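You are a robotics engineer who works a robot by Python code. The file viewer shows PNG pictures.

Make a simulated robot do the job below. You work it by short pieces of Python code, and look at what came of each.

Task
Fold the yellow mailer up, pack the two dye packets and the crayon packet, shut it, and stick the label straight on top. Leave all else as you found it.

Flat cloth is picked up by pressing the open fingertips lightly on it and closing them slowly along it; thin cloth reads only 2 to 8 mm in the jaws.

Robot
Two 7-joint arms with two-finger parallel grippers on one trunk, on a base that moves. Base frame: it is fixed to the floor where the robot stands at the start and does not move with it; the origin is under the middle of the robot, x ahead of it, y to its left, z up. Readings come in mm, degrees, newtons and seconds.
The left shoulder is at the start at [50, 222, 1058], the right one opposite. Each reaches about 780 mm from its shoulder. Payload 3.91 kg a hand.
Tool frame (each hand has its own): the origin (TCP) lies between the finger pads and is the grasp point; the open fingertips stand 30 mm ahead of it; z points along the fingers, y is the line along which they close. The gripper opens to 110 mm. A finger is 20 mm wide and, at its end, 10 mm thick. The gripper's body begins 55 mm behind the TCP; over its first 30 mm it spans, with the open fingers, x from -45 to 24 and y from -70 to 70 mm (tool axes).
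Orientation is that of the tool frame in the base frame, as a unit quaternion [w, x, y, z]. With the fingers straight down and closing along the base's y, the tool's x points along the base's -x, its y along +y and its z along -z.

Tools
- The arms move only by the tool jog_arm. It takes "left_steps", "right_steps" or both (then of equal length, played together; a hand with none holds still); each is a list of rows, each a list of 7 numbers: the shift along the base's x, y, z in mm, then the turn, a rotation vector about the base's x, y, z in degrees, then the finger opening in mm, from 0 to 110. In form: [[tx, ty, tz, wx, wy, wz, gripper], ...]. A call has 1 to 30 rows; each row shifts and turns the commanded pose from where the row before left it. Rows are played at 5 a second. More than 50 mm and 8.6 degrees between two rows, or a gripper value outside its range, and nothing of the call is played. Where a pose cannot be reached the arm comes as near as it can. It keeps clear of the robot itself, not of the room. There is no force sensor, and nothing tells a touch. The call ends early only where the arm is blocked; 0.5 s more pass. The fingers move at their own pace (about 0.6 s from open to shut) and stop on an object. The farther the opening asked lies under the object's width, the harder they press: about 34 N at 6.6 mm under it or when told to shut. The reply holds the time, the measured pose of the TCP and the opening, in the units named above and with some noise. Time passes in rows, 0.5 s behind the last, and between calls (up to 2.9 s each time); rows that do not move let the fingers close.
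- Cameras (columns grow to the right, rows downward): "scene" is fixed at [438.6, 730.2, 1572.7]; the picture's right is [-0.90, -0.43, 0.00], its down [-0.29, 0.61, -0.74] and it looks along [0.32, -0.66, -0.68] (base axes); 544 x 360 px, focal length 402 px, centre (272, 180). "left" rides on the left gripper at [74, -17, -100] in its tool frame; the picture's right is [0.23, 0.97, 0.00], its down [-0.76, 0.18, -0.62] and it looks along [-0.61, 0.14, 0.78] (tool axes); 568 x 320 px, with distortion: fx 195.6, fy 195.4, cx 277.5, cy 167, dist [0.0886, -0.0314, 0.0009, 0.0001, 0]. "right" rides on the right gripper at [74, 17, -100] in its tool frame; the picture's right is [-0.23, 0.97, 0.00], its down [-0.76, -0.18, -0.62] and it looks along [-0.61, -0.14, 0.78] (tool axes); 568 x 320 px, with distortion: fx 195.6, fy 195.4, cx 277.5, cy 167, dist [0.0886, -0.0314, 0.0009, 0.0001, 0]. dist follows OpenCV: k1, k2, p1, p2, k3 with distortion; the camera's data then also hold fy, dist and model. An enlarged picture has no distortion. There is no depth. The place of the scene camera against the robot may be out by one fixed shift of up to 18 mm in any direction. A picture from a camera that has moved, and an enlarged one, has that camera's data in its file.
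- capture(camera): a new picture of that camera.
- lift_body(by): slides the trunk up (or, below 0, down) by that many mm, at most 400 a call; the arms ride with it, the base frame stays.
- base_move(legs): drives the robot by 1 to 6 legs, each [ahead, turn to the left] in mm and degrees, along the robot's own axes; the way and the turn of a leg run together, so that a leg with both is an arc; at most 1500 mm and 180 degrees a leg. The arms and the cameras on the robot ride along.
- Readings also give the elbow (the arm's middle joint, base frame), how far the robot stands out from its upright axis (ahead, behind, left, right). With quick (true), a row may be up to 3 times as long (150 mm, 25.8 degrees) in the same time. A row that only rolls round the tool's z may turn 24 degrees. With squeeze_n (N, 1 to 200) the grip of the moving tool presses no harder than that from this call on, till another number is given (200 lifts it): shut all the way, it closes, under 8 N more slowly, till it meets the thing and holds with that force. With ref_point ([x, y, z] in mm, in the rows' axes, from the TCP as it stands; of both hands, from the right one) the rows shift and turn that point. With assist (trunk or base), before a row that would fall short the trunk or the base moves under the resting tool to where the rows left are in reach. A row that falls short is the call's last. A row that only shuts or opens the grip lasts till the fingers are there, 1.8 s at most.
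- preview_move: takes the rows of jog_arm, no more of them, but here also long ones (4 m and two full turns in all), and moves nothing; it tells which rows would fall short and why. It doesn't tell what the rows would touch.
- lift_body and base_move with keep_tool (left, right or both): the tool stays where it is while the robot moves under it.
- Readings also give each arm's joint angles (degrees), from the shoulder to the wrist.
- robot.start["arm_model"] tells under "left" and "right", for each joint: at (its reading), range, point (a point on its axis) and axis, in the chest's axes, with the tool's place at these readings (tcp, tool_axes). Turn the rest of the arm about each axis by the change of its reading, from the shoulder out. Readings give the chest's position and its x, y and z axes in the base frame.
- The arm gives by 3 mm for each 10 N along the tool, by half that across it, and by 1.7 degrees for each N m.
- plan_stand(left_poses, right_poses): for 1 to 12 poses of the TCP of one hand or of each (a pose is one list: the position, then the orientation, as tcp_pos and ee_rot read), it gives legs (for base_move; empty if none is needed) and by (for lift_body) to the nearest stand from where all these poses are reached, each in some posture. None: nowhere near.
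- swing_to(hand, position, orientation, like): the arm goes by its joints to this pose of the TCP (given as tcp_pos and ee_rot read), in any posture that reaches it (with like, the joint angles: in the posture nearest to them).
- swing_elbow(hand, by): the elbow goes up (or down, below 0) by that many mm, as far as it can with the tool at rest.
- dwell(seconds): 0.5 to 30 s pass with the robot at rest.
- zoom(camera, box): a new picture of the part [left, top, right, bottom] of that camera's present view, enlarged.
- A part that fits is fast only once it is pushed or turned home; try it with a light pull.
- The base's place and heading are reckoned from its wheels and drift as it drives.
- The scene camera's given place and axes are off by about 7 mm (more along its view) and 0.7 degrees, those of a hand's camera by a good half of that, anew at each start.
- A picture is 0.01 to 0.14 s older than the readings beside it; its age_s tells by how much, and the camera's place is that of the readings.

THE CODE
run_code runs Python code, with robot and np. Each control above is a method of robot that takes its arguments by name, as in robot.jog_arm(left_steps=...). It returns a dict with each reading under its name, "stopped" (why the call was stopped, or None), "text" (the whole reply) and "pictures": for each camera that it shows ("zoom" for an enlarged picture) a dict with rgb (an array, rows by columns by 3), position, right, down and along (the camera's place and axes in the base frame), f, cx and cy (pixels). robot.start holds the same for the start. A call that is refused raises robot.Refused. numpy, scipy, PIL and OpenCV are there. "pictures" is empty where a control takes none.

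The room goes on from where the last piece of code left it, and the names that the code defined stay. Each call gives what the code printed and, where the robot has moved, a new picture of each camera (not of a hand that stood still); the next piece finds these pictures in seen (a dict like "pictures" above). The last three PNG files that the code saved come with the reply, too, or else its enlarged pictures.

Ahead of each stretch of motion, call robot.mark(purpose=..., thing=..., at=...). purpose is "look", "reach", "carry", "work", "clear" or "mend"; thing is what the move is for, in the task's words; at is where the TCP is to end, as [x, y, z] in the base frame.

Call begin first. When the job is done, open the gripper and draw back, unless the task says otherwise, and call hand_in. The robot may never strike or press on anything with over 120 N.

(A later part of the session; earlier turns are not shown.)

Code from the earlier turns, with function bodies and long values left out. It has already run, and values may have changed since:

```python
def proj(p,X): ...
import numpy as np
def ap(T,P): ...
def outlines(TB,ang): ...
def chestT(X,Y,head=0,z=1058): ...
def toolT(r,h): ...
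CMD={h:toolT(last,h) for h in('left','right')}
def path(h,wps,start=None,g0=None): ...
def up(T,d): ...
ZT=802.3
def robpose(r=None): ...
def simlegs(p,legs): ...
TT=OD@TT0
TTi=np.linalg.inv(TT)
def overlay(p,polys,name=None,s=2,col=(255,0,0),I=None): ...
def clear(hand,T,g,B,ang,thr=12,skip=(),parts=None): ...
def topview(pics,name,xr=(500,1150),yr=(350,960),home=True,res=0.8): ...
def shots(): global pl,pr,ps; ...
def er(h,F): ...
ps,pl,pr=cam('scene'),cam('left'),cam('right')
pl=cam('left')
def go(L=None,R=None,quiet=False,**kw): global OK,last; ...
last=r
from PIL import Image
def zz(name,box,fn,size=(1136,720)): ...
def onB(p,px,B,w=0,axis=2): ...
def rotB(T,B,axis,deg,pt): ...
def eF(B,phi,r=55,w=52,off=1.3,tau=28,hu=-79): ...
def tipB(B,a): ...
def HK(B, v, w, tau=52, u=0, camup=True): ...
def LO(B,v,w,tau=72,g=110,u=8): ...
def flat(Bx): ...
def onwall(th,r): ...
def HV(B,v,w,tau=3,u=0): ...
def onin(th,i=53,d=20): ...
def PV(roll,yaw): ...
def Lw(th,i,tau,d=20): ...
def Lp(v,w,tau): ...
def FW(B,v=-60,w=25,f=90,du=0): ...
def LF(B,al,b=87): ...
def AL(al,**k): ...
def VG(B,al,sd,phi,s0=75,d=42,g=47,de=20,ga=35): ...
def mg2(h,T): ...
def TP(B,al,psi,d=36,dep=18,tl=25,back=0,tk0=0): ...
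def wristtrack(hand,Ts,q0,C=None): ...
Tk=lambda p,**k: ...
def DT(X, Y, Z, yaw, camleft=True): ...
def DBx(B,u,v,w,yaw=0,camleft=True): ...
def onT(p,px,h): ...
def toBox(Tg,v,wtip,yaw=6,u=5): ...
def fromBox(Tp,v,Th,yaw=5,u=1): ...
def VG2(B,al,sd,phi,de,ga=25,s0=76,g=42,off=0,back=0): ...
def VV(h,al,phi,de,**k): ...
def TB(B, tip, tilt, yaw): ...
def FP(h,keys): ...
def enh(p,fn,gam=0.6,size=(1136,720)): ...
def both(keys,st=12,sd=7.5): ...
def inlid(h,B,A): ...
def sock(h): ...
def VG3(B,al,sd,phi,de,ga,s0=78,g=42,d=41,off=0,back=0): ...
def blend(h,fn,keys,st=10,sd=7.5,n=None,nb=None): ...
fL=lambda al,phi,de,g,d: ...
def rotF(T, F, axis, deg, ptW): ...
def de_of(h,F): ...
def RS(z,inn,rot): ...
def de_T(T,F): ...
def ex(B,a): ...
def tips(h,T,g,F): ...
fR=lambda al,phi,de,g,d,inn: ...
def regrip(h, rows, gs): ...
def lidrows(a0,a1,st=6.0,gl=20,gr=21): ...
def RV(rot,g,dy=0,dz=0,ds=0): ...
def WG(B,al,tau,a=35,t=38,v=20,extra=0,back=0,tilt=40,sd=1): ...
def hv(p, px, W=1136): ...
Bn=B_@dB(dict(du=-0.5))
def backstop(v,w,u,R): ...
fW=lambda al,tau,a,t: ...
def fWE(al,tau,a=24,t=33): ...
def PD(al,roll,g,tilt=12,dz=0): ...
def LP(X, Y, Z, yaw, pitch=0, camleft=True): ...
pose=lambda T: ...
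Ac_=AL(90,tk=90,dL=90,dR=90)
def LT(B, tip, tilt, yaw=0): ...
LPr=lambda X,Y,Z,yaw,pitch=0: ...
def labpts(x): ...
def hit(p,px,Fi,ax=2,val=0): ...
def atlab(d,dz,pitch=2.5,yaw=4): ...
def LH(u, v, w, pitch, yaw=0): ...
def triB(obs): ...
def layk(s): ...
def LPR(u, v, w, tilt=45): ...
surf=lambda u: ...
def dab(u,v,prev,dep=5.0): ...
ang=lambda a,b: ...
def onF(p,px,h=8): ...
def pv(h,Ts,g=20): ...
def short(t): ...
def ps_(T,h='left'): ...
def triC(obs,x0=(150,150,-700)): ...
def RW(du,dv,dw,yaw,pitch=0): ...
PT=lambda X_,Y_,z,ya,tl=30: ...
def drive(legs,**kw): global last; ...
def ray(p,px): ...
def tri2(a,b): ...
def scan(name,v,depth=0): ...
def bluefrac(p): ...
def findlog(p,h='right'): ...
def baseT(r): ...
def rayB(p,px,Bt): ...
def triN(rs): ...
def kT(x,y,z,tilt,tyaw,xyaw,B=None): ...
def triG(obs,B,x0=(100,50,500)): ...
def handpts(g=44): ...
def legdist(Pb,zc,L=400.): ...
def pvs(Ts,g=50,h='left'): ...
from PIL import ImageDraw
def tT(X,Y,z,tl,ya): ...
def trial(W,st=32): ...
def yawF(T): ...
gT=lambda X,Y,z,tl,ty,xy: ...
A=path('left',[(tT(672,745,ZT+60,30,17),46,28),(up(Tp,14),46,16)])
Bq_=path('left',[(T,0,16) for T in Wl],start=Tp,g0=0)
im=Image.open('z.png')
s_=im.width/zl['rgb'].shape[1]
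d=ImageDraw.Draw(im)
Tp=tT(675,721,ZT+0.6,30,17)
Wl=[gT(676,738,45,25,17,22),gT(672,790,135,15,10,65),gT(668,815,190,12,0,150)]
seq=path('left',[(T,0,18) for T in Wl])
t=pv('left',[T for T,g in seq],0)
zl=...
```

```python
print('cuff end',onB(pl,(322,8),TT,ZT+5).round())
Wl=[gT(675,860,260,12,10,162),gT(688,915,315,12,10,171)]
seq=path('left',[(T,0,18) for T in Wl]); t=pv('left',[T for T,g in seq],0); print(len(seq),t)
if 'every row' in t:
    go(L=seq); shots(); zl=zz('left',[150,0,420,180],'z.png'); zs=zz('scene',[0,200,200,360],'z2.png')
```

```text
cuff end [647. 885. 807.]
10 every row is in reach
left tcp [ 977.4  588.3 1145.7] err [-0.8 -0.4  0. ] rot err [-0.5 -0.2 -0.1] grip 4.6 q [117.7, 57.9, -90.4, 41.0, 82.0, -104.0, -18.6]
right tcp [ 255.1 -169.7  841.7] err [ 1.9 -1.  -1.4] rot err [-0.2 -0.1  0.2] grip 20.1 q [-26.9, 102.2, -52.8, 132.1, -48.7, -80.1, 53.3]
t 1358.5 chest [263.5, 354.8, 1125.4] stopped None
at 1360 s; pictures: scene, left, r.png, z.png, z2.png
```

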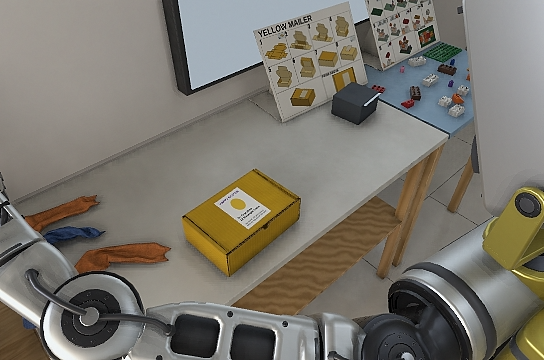

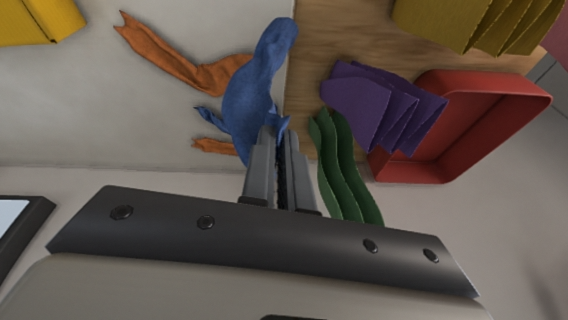

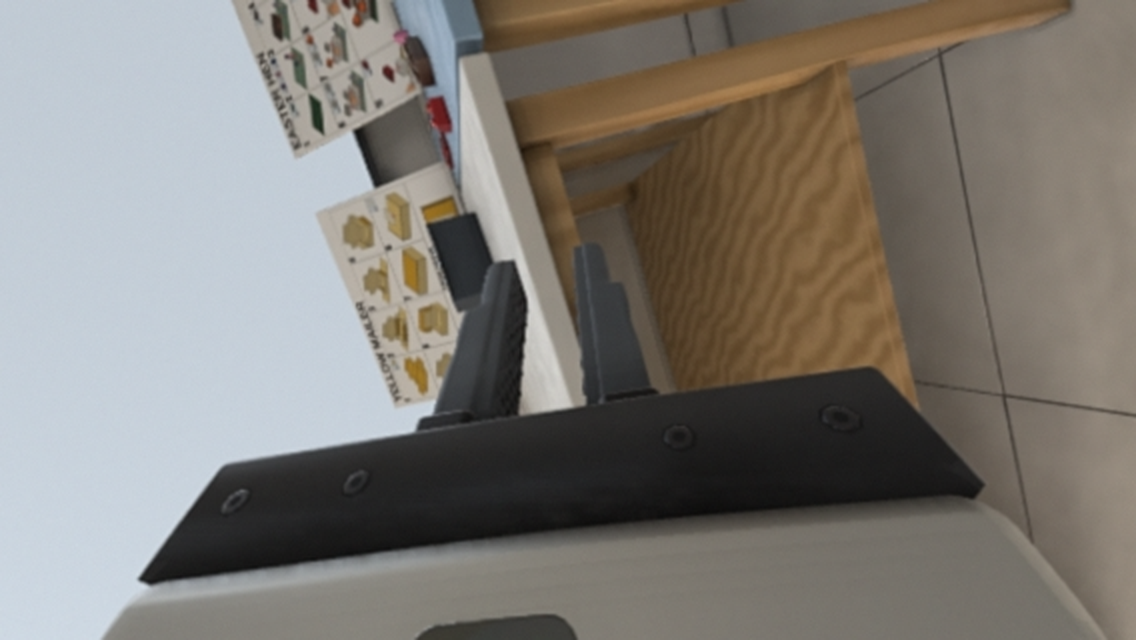

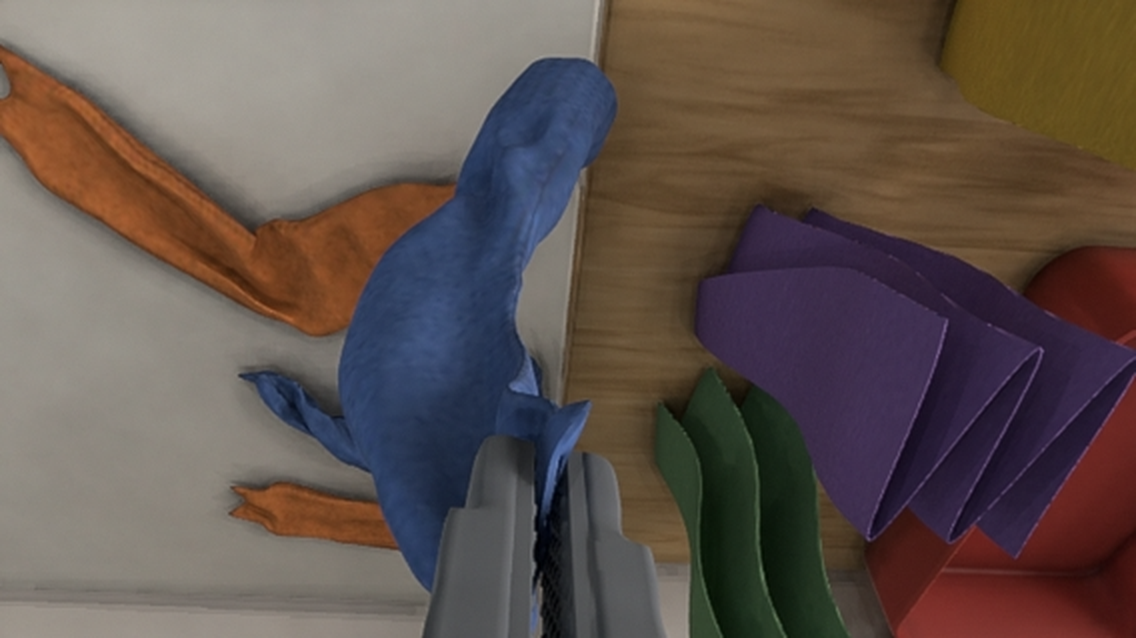

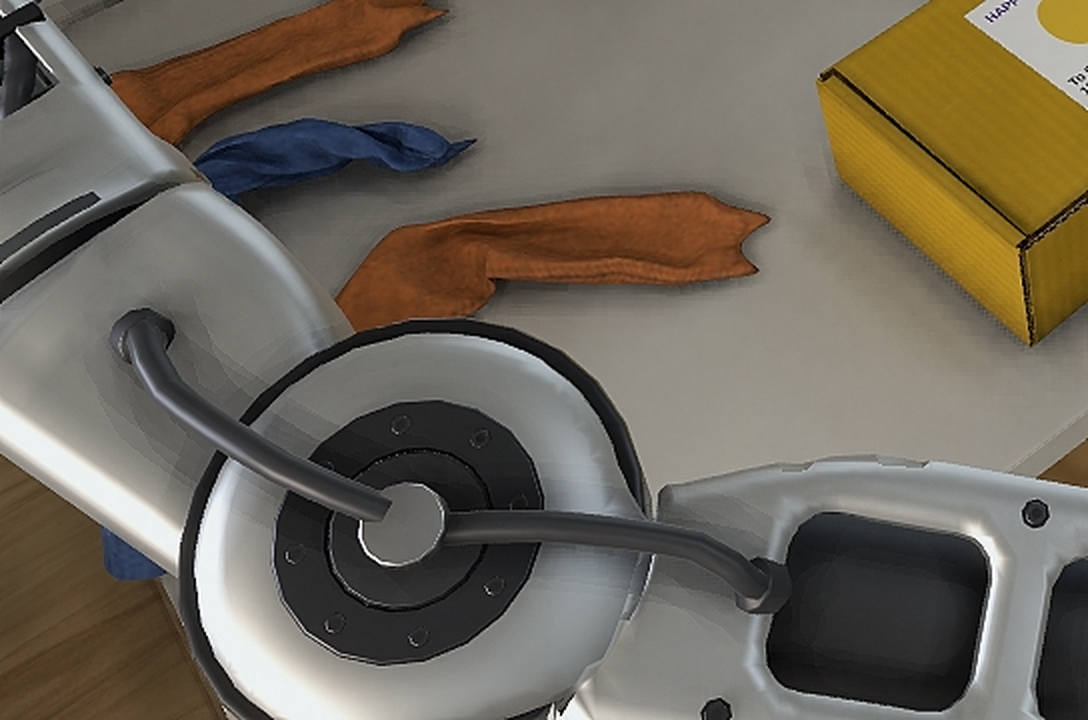

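```python
for a,b in(((600,75),(108,575)),((545,60),(165,575)),((615,110),(105,540))):
    P,e=triN([rayB(zl,a,TT),rayB(zs,b,TT)]); print((P-[0,0,ZT]).round(),e)
print((ap(TTi@toolT(last,'left'),(0,0,30))-[0,0,ZT]).round())
```

```text
[672. 943. 106.] [5.5, 5.5]
[672. 925.  89.] [8.5, 8.5]
[681. 943. 114.] [0.2, 0.2]
[688. 914. 315.]
at 1360 s; pictures: none, as the robot has not moved
```

```python
Wl=[gT(662,903,220,12,5,171),gT(662,828,165,12,0,170),gT(659,748,88,12,-5,168),gT(654,676,14,13,-20,165)]
seq=path('left',[(Wl[0],0,20),(Wl[1],0,16),(Wl[2],0,16),(Wl[3],0,14)]); t=pv('left',[T for T,g in seq],0); print(len(seq),t)
cl=[c for c in (clear('left',T,g,Bn,Ac_,22) for T,g in seq[-3:]+[(Wl[-1],40)]) if c]; print(cl)
if 'every row' in t and all(d>=10 for c in cl for n,pn,d in c if pn!='table'):
    go(L=seq); print(er('left',TT)); shots(); topview([ps],'t.png')
```

```text
26 every row is in reach
[[('f+', 'table', 21), ('f-', 'table', 21)], [('f+', 'table', 12), ('f-', 'table', 12)], [('f+', 'table', 11), ('f-', 'table', 12)]]
left tcp [858.  383.1 844.9] err [ 0.9 -0.6  0.4] rot err [-0.2 -0.1 -0.3] grip 4.6 q [89.0, 62.8, -105.8, 94.5, 82.8, -61.2, 28.8]
right tcp [ 254.9 -169.5  842.2] err [ 1.7 -0.8 -0.9] rot err [-0.2 -0.1  0.2] grip 20.1 q [-26.7, 103.7, -53.2, 133.2, -48.2, -80.5, 53.9]
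t 1365.4 chest [263.3, 354.2, 1119.9] stopped None
(array([ 1.1, -0.2,  0.4]), array([-0.1, -0.2, -0.3]), 4.6)
at 1365 s; pictures: scene, left, l.png, r.png, t.png
```

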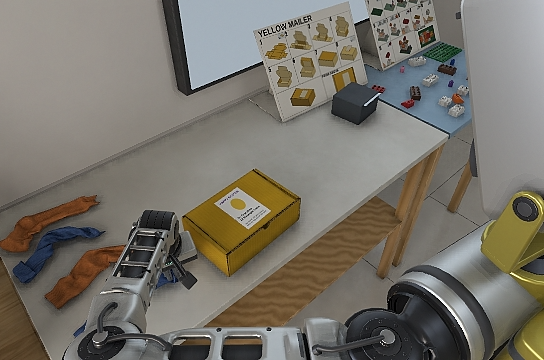

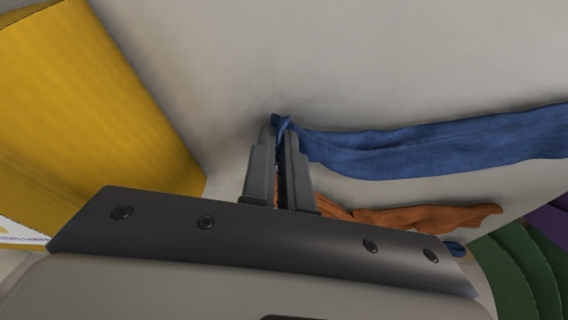

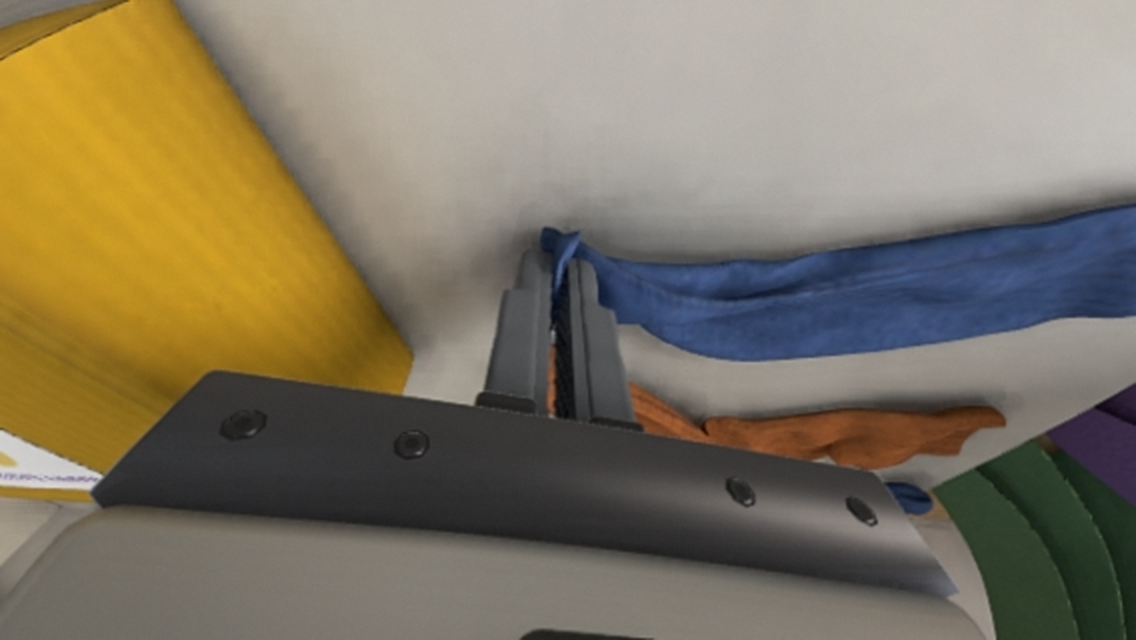

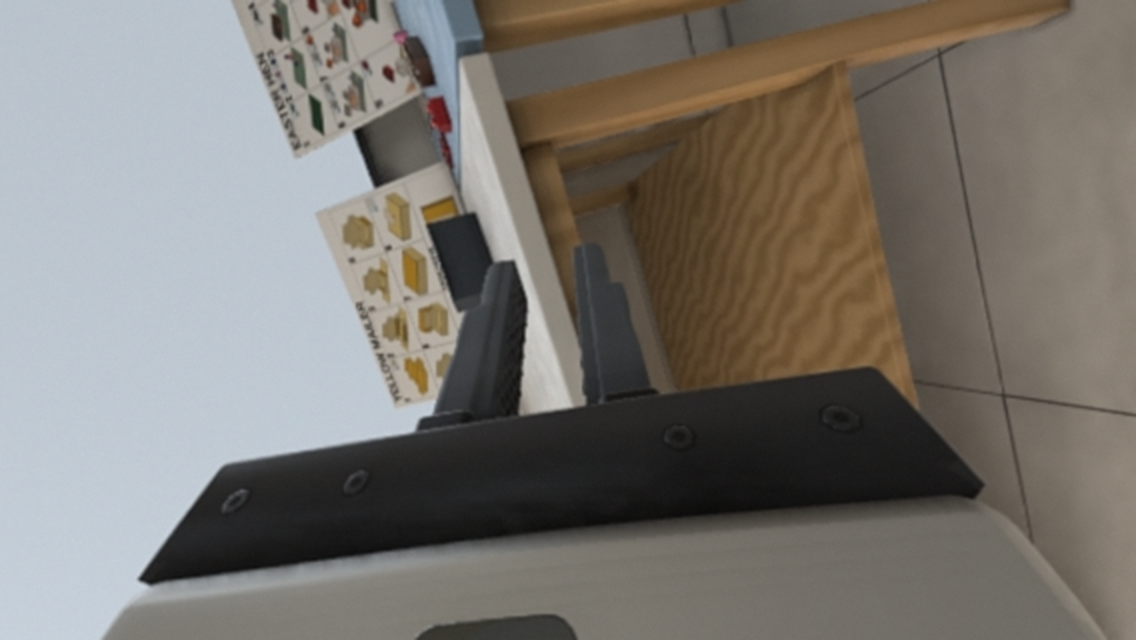

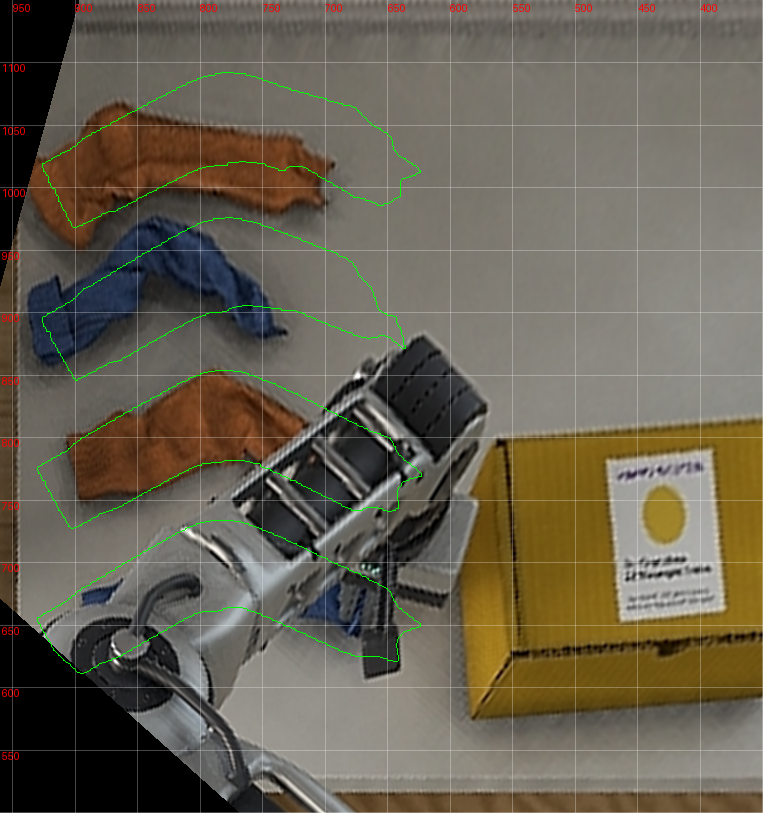

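```python
T0=CMD['left']; Tu=gT(760,700,170,30,5,180)
seq=[(T0,12),(T0,26),(T0,36)]+[(T,36) for T,g in path('left',[(gT(654,678,40,13,-20,165),36,13),(gT(680,690,110,18,-10,170),36,25),(Tu,36,30)])]
print(pv('left',[T for T,g in seq],36))
robot.mark(purpose='mend',thing='blue sock, let go',at=[float(a) for a in Tu[:3,3]])
go(L=seq); shots(); topview([ps],'t.png'); topview([pl],'t2.png')
```

```text
every row is in reach
left tcp [956.9 364.4 996.1] err [ 2.  -1.2 -1.2] rot err [-0.4  0.1 -0.2] grip 35.9 q [101.0, 57.6, -98.4, 84.1, 75.6, -69.0, 38.6]
right tcp [ 255.1 -169.6  841.8] err [ 1.9 -0.9 -1.3] rot err [-0.2 -0.1  0.2] grip 20.1 q [-26.8, 103.4, -53.1, 133.0, -48.3, -80.4, 53.8]
t 1368.9 chest [262.5, 354.6, 1120.6] stopped None
at 1369 s; pictures: scene, left, r.png, t.png, t2.png
```

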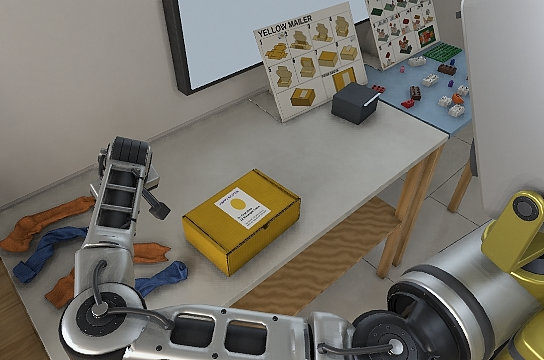

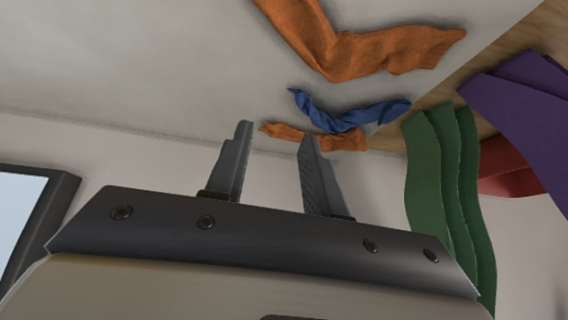

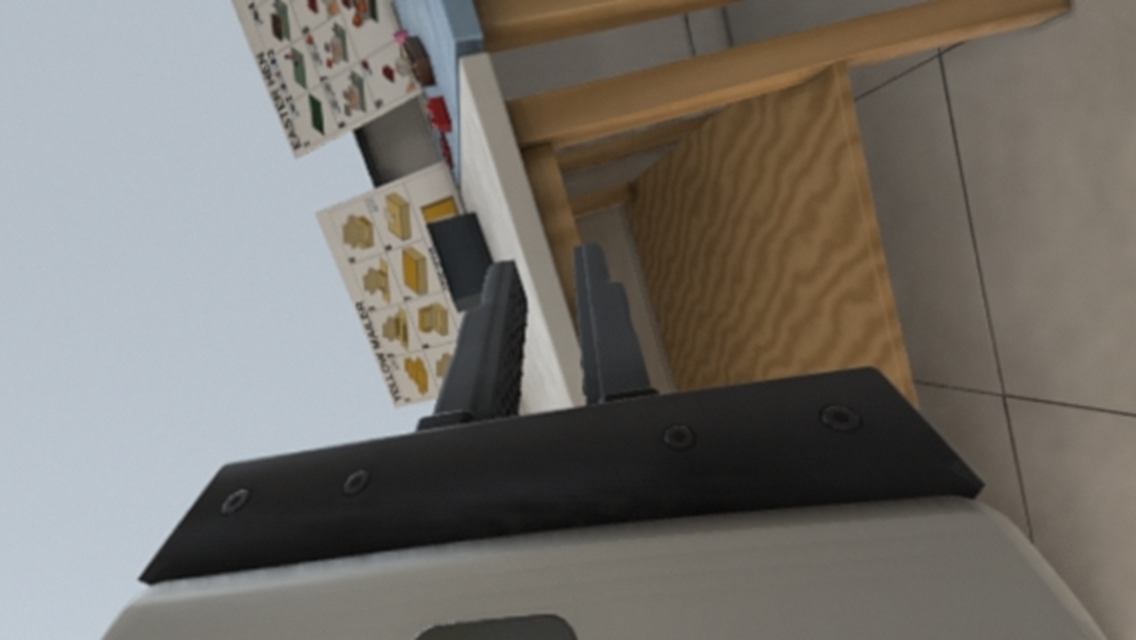

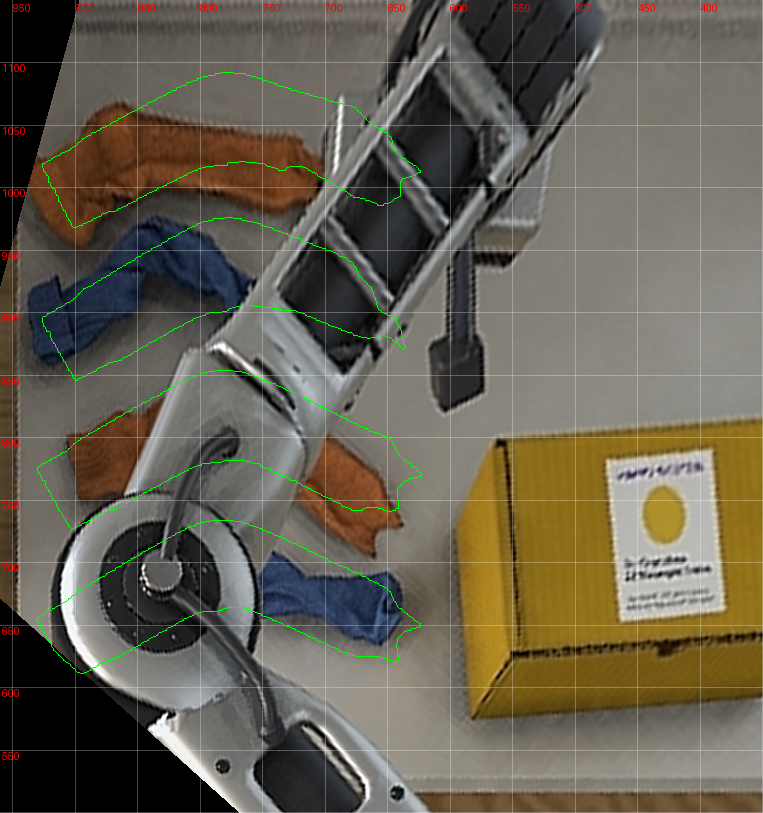

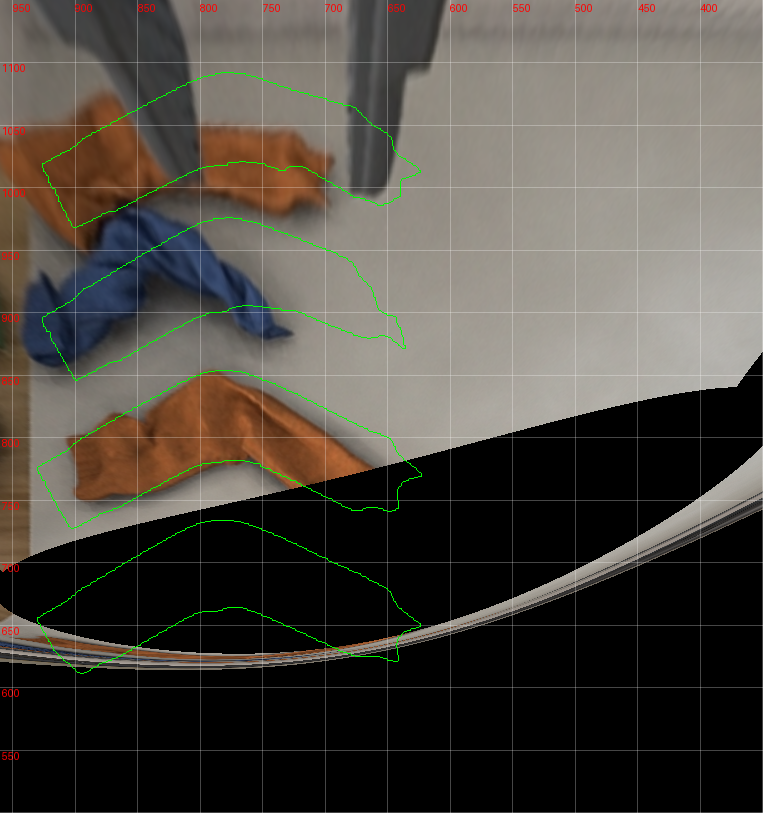

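```python
legs=[[146,-15]]; X,Y,hd=simlegs(robpose(),legs); C=chestT(X,Y,hd,1121); print(round(X),round(Y),round(hd))
Ts=[CMD['left'],PT(880,750,40,-30,30),PT(895,752,1,-30,30),PT(890,670,12,-15,30),PT(1010,720,40,0,38),PT(1010,720,1,0,38),PT(1025,660,12,0,38)]
wristtrack('left',Ts,last['left_joint angles'],C)
robot.mark(purpose='mend',thing='far blue sock, pushed aside by the blank',at=[float(a) for a in Ts[2][:3,3]])
drive(legs,keep_tool='left'); shots(); topview([ps],'t.png'); overlay(pl,list(outlines(Bn,Ac_).values()),'l.png')
```

```text
248 383 -25
16 [99, 112, -87, 127, 73, -80, 40] 52 [77, 92, -94, 79, 107, -46, -26] 38 [84, 87, -109, 71, 115, -40, -33] 23 [101, 85, -123, 90, 79, -39, 22] 22 [97, 68, -124, 59, 94, -31, 21] 22 [90, 65, -125, 55, 99, -25, 19] 22 [92, 59, -125, 56, 89, -29, 32] 
left tcp [954.1 369.5 998.6] err [-0.8  3.9  1.3] rot err [-0.3  0.3  0.4] grip 35.9 q [107.0, 111.5, -93.0, 126.7, 71.9, -82.3, 38.6]
right tcp [ 234.4 -241.9  843.4] err [ 1.1 -0.7  1.8] rot err [-0.1  0.1  0.4] grip 20.1 q [-26.4, 104.0, -53.5, 133.4, -48.3, -80.4, 54.1]
t 1372.6 chest [374.3, 262.8, 1119.1] stopped None
[246.9 383.1 -24.3] ['stands out: [353.0, 293.0, 562.0, 581.0]']
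at 1373 s; pictures: scene, right, left, r.png, t.png, l.png
```

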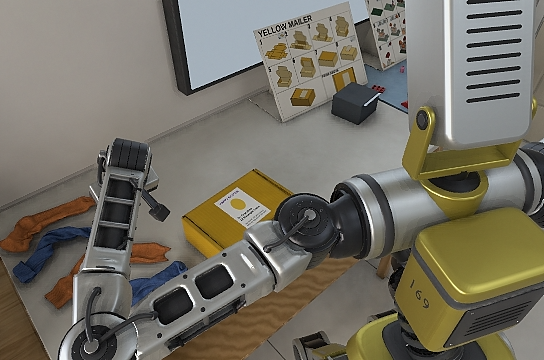

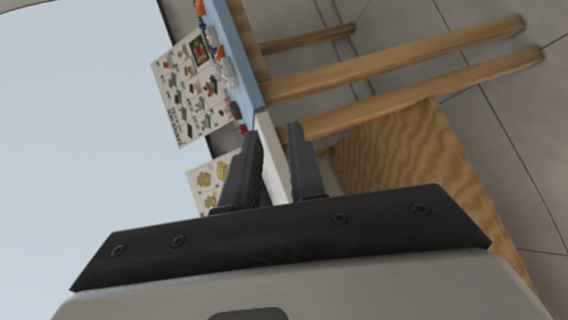

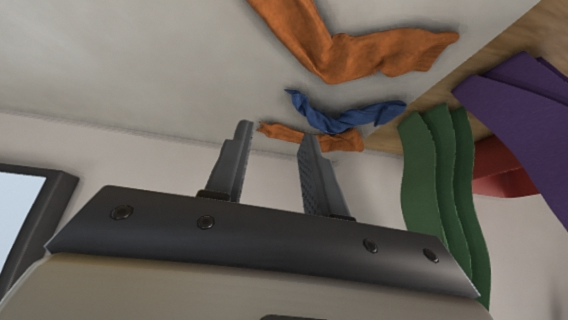

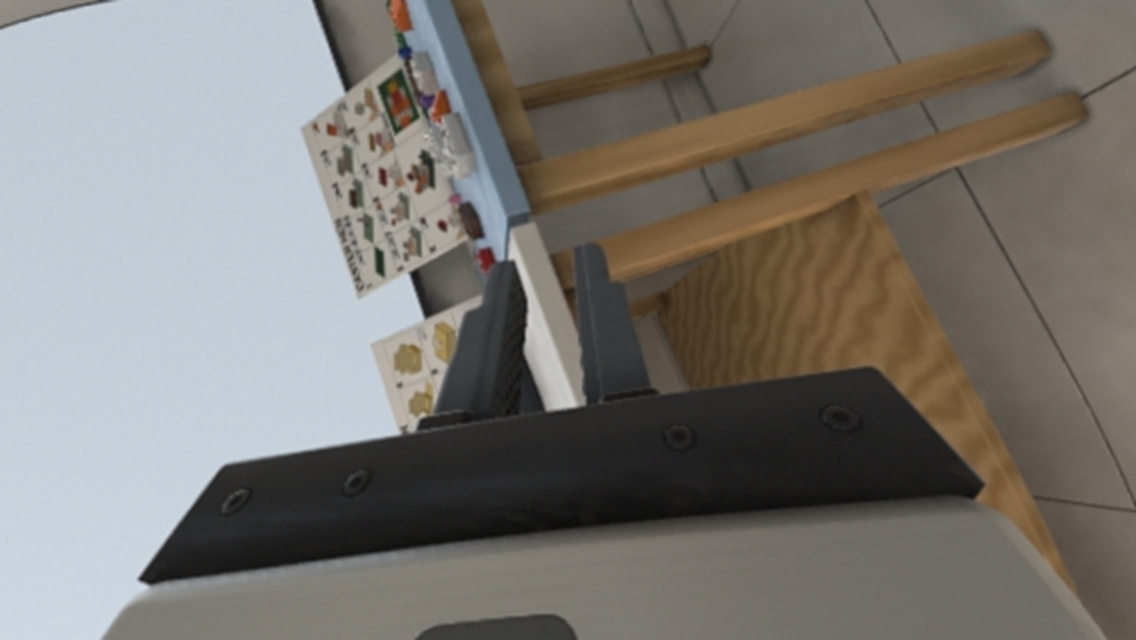

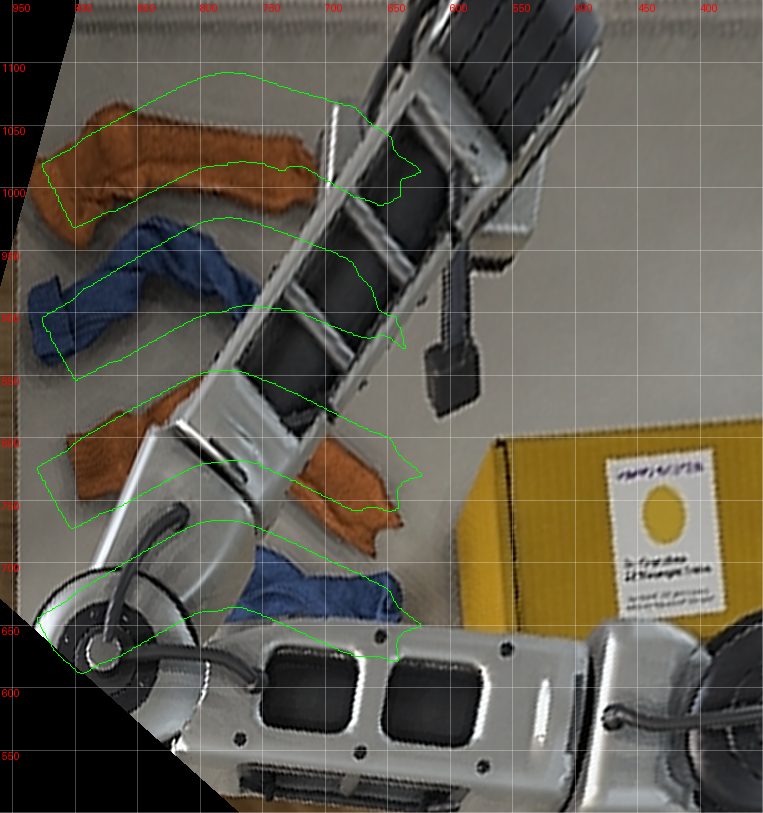

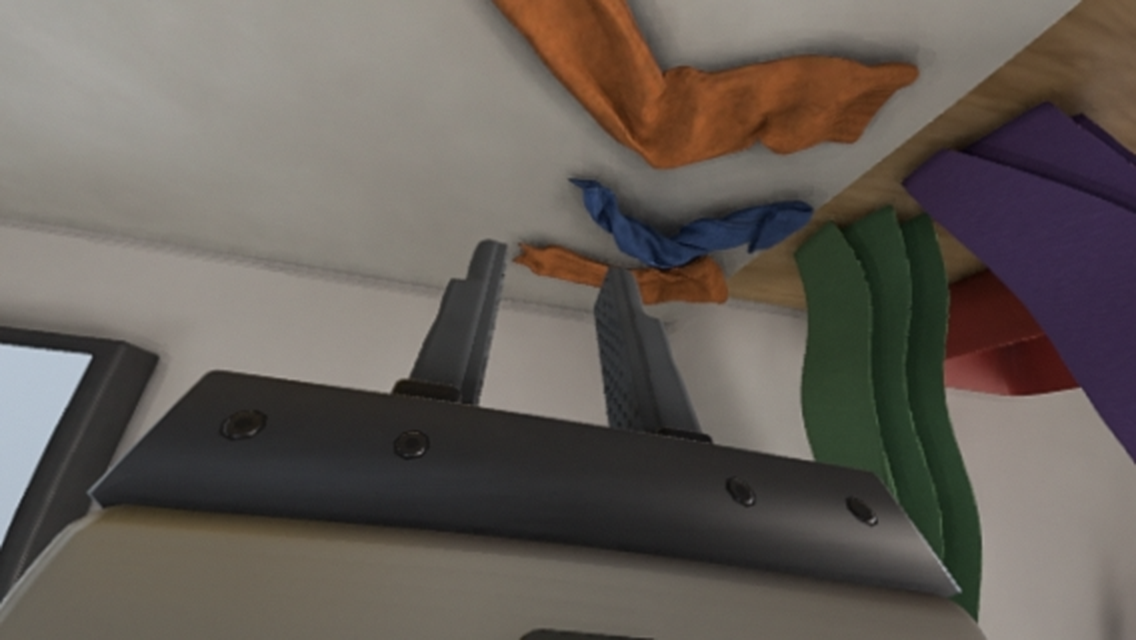

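```python
print('elbow',ap(TTi,last['left_elbow']).round())
for px in[(571,181),(597,205),(585,181),(625,240)]: print(onB(pl,np.array(px)/2,TT,ZT+8).round())
Tp=PT(895,752,0.6,-28,30)
A=path('left',[(PT(860,735,85,-20,30),40,28),(up(Tp,26),46,18)]); A=[(T,36 if i<2 else 41 if i<4 else 46) for i,(T,g) in enumerate(A)]
t=pv('left',[T for T,g in A],46); print(len(A),t)
def foot(Tp,g=46,box=[150,20,430,190]):
    global zl
    zl=zz('left',box,'z.png'); im=Image.open('z.png'); s_=im.width/zl['rgb'].shape[1]; d=ImageDraw.Draw(im)
    for s in(-1,1): d.line([tuple(proj(zl,ap(Tp,(x,s*y,30)))*s_) for x,y in((-10,g/2),(10,g/2),(10,g/2+10),(-10,g/2+10),(-10,g/2))],fill='red',width=2)
    im.save('z.png')
if 'every row' in t:
    go(L=A); foot(Tp); print('elbow',ap(TTi,last['left_elbow']).round())
```

```text
elbow [ 420.  860. 1091.]
[880. 731. 810.]
[901. 760. 810.]
[876. 742. 810.]
[943. 802. 810.]
10 every row is in reach
left tcp [1108.1  367.   859.2] err [-1.8  4.2  0.3] rot err [-0.2  0.2  0.2] grip 45.5 q [95.0, 88.1, -116.1, 73.2, 111.4, -42.3, -28.0]
right tcp [ 234.3 -242.   843.4] err [ 1.  -0.8  1.8] rot err [-0.1  0.1  0.4] grip 20.1 q [-26.6, 102.0, -53.0, 132.0, -48.8, -79.9, 53.3]
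t 1375.1 chest [374.0, 263.4, 1127.5] stopped None
elbow [ 531.  822. 1122.]
at 1375 s; pictures: scene, left, z.png
```

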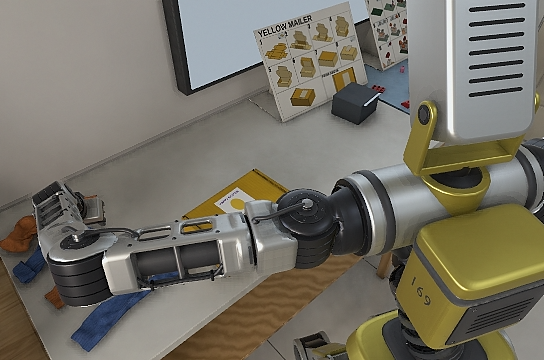

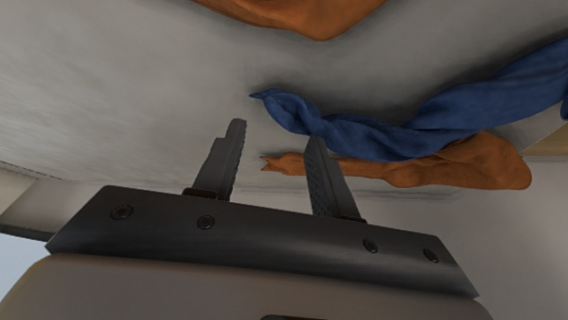

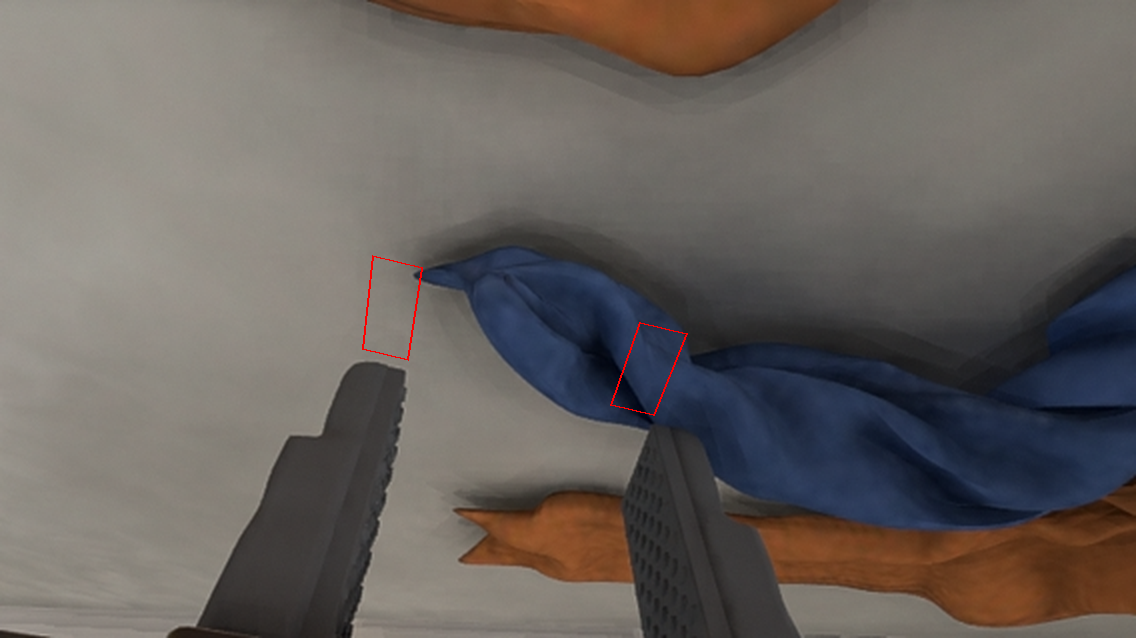

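```python
CMD['left']=CMD['left'].copy(); CMD['left'][:3,3]+=np.array([-1.8,4.2,0])
Tp=PT(895,753,3,-28,30)
seq=path('left',[(up(Tp,12),46,8),(Tp,46,4)])+[(Tp,g) for g in (40,34,28,22,16,10,4,0,0)]
go(L=seq); print(er('left',TT)); zl=zz('left',[130,20,450,200],'z.png')
```

```text
left tcp [1113.4  365.   835.3] err [3.2 1.2 0. ] rot err [-0.4  0.3  0.2] grip 2.8 q [90.7, 85.1, -117.3, 70.3, 116.8, -37.8, -31.3]
right tcp [ 234.3 -242.   843.4] err [ 1.  -0.8  1.8] rot err [-0.1  0.1  0.4] grip 20.1 q [-26.6, 102.0, -53.0, 132.0, -48.8, -79.9, 53.3]
t 1379.8 chest [374.0, 263.4, 1127.5] stopped None
(array([2.5, 2.3, 0. ]), array([-0.5,  0.1,  0.2]), 2.8)
at 1380 s; pictures: scene, left, z.png
```

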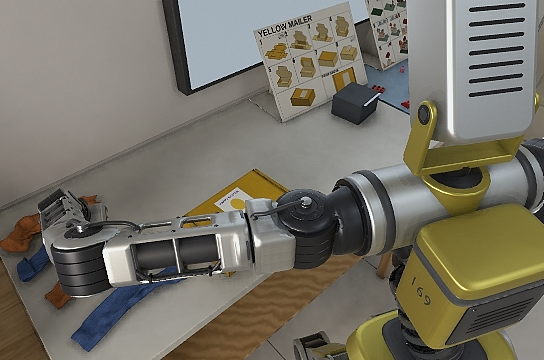

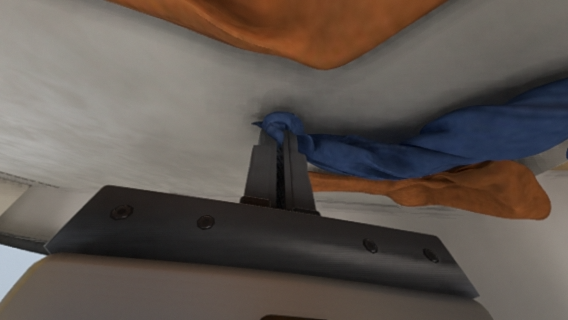

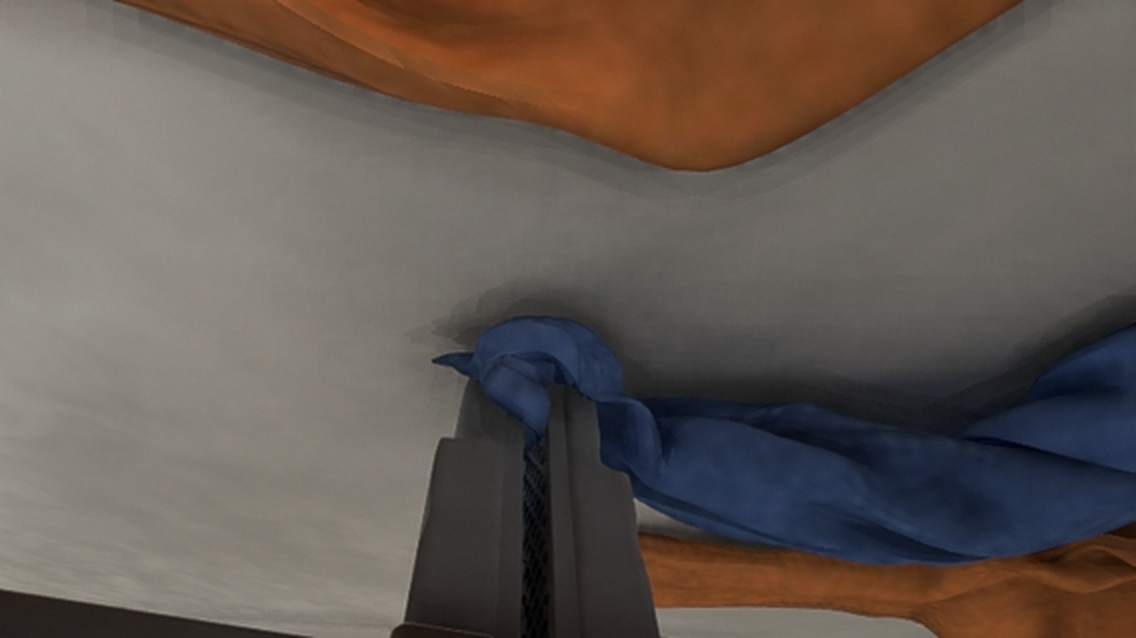

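```python
Wl=[PT(896,748,13,-27,29),PT(912,668,13,-12,26)]
seq=path('left',[(Wl[0],0,6),(Wl[1],0,11)]); t=pv('left',[T for T,g in seq],0); print(len(seq),t)
cl=[c for c in (clear('left',T,g,Bn,Ac_,25) for T,g in seq[-3:]) if c]; print(cl)
if 'every row' in t and all(d>=15 for c in cl for n,pn,d in c if pn!='table'):
    robot.mark(purpose='mend',thing='far blue sock, drawn back to its place',at=[float(a) for a in Wl[-1][:3,3]])
    go(L=seq); print(er('left',TT)); shots(); topview([ps],'t.png'); topview([pl],'t2.png',xr=(750,1150),yr=(580,960),res=0.55)
```

```text
10 every row is in reach
[[('f+', 'table', 13), ('f-', 'table', 13)], [('f+', 'table', 13), ('f-', 'table', 13)], [('f+', 'table', 13), ('f-', 'table', 13)]]
left tcp [1096.8  275.9  844.7] err [ 2.5 -0.2 -1. ] rot err [-0.1  0.1  0.3] grip 2.7 q [99.6, 76.0, -123.6, 80.4, 87.1, -41.6, 20.7]
right tcp [ 234.3 -241.9  843.5] err [ 1.  -0.7  1.9] rot err [-0.1  0.1  0.4] grip 20.1 q [-26.1, 102.3, -53.5, 132.2, -48.7, -79.9, 53.3]
t 1382.2 chest [374.0, 262.8, 1125.5] stopped None
(array([ 2.4,  0.7, -1. ]), array([-0.1,  0. ,  0.3]), 2.7)
at 1382 s; pictures: scene, left, r.png, t.png, t2.png
```

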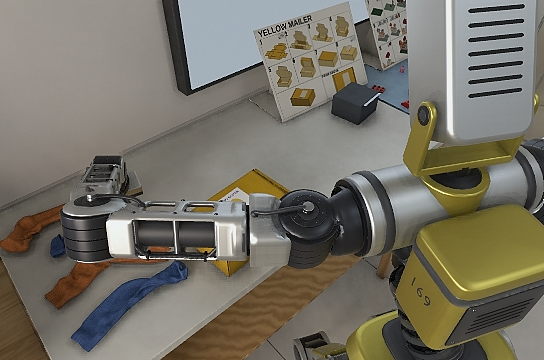

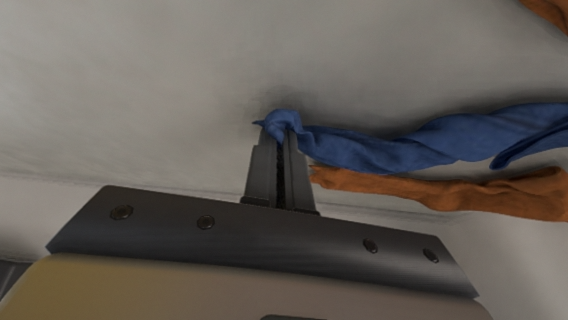

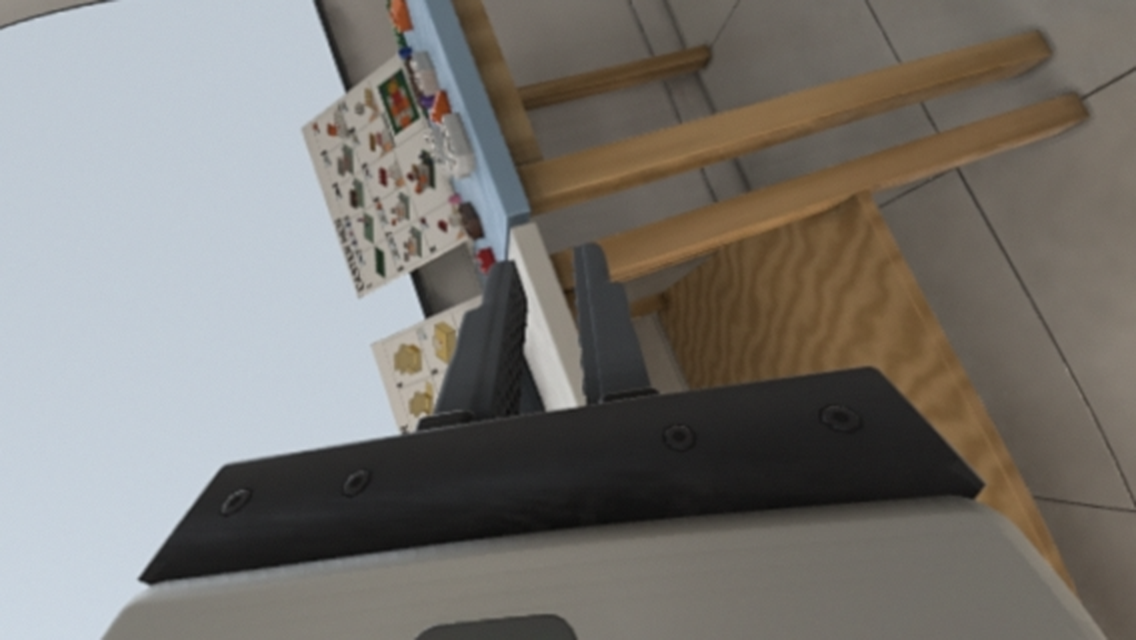

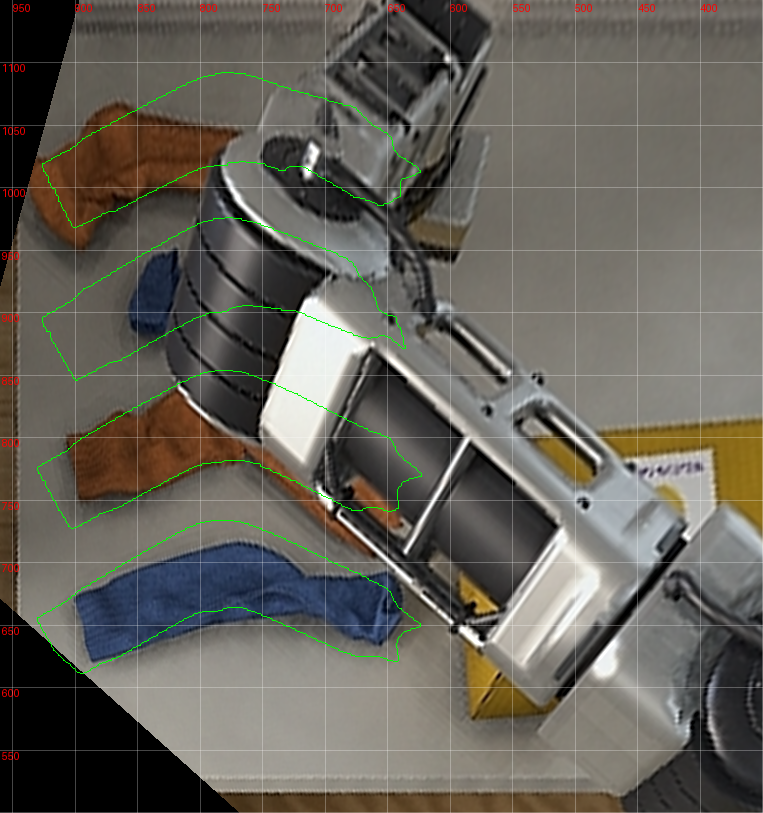

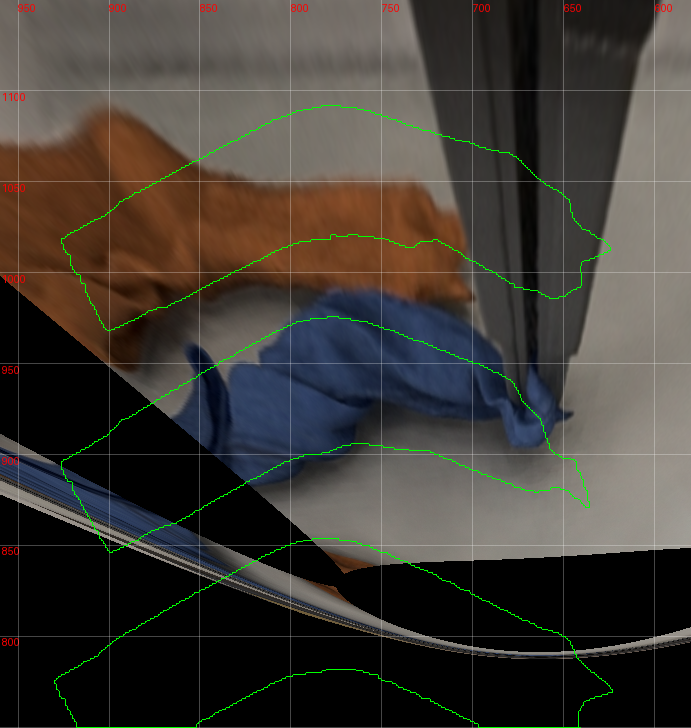

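```python
T1=PT(903,684,10,-12,26)
Tp4=PT(1008,722,0.6,0,38)
seq=path('left',[(T1,0,7)])+[(T1,12),(T1,26),(T1,36)]
up1=path('left',[(up(T1,35),36,12),(PT(950,700,70,-6,32),36,22),(up(Tp4,28),36,20)],start=T1,g0=36)
up1=[(T,36 if i<len(up1)-3 else 36+[3.4,6.7,10][i-len(up1)+3]) for i,(T,g) in enumerate(up1)]
t=pv('left',[T for T,g in seq+up1]+[Tp4,PT(1028,660,13,0,38)],36); print(len(seq+up1),t)
if 'every row' in t:
    go(L=seq,quiet=True)
    robot.mark(purpose='mend',thing='far orange sock, pushed aside by the blank',at=[float(a) for a in Tp4[:3,3]])
    go(L=up1); shots(); topview([ps],'t.png'); foot(Tp4,box=[130,10,450,200])
```

```text
16 every row is in reach
left tcp [1198.6  292.7  859.2] err [ 1.4  1.4 -0.5] rot err [-0.3  0.   0.3] grip 46.0 q [91.2, 66.3, -120.6, 55.9, 95.9, -29.0, 18.8]
right tcp [ 234.4 -242.   843.4] err [ 1.1 -0.8  1.8] rot err [-0.1  0.1  0.4] grip 20.1 q [-26.1, 102.0, -53.5, 132.0, -48.8, -79.9, 53.2]
t 1386.4 chest [374.6, 262.8, 1125.7] stopped None
at 1386 s; pictures: scene, left, r.png, t.png, z.png
```

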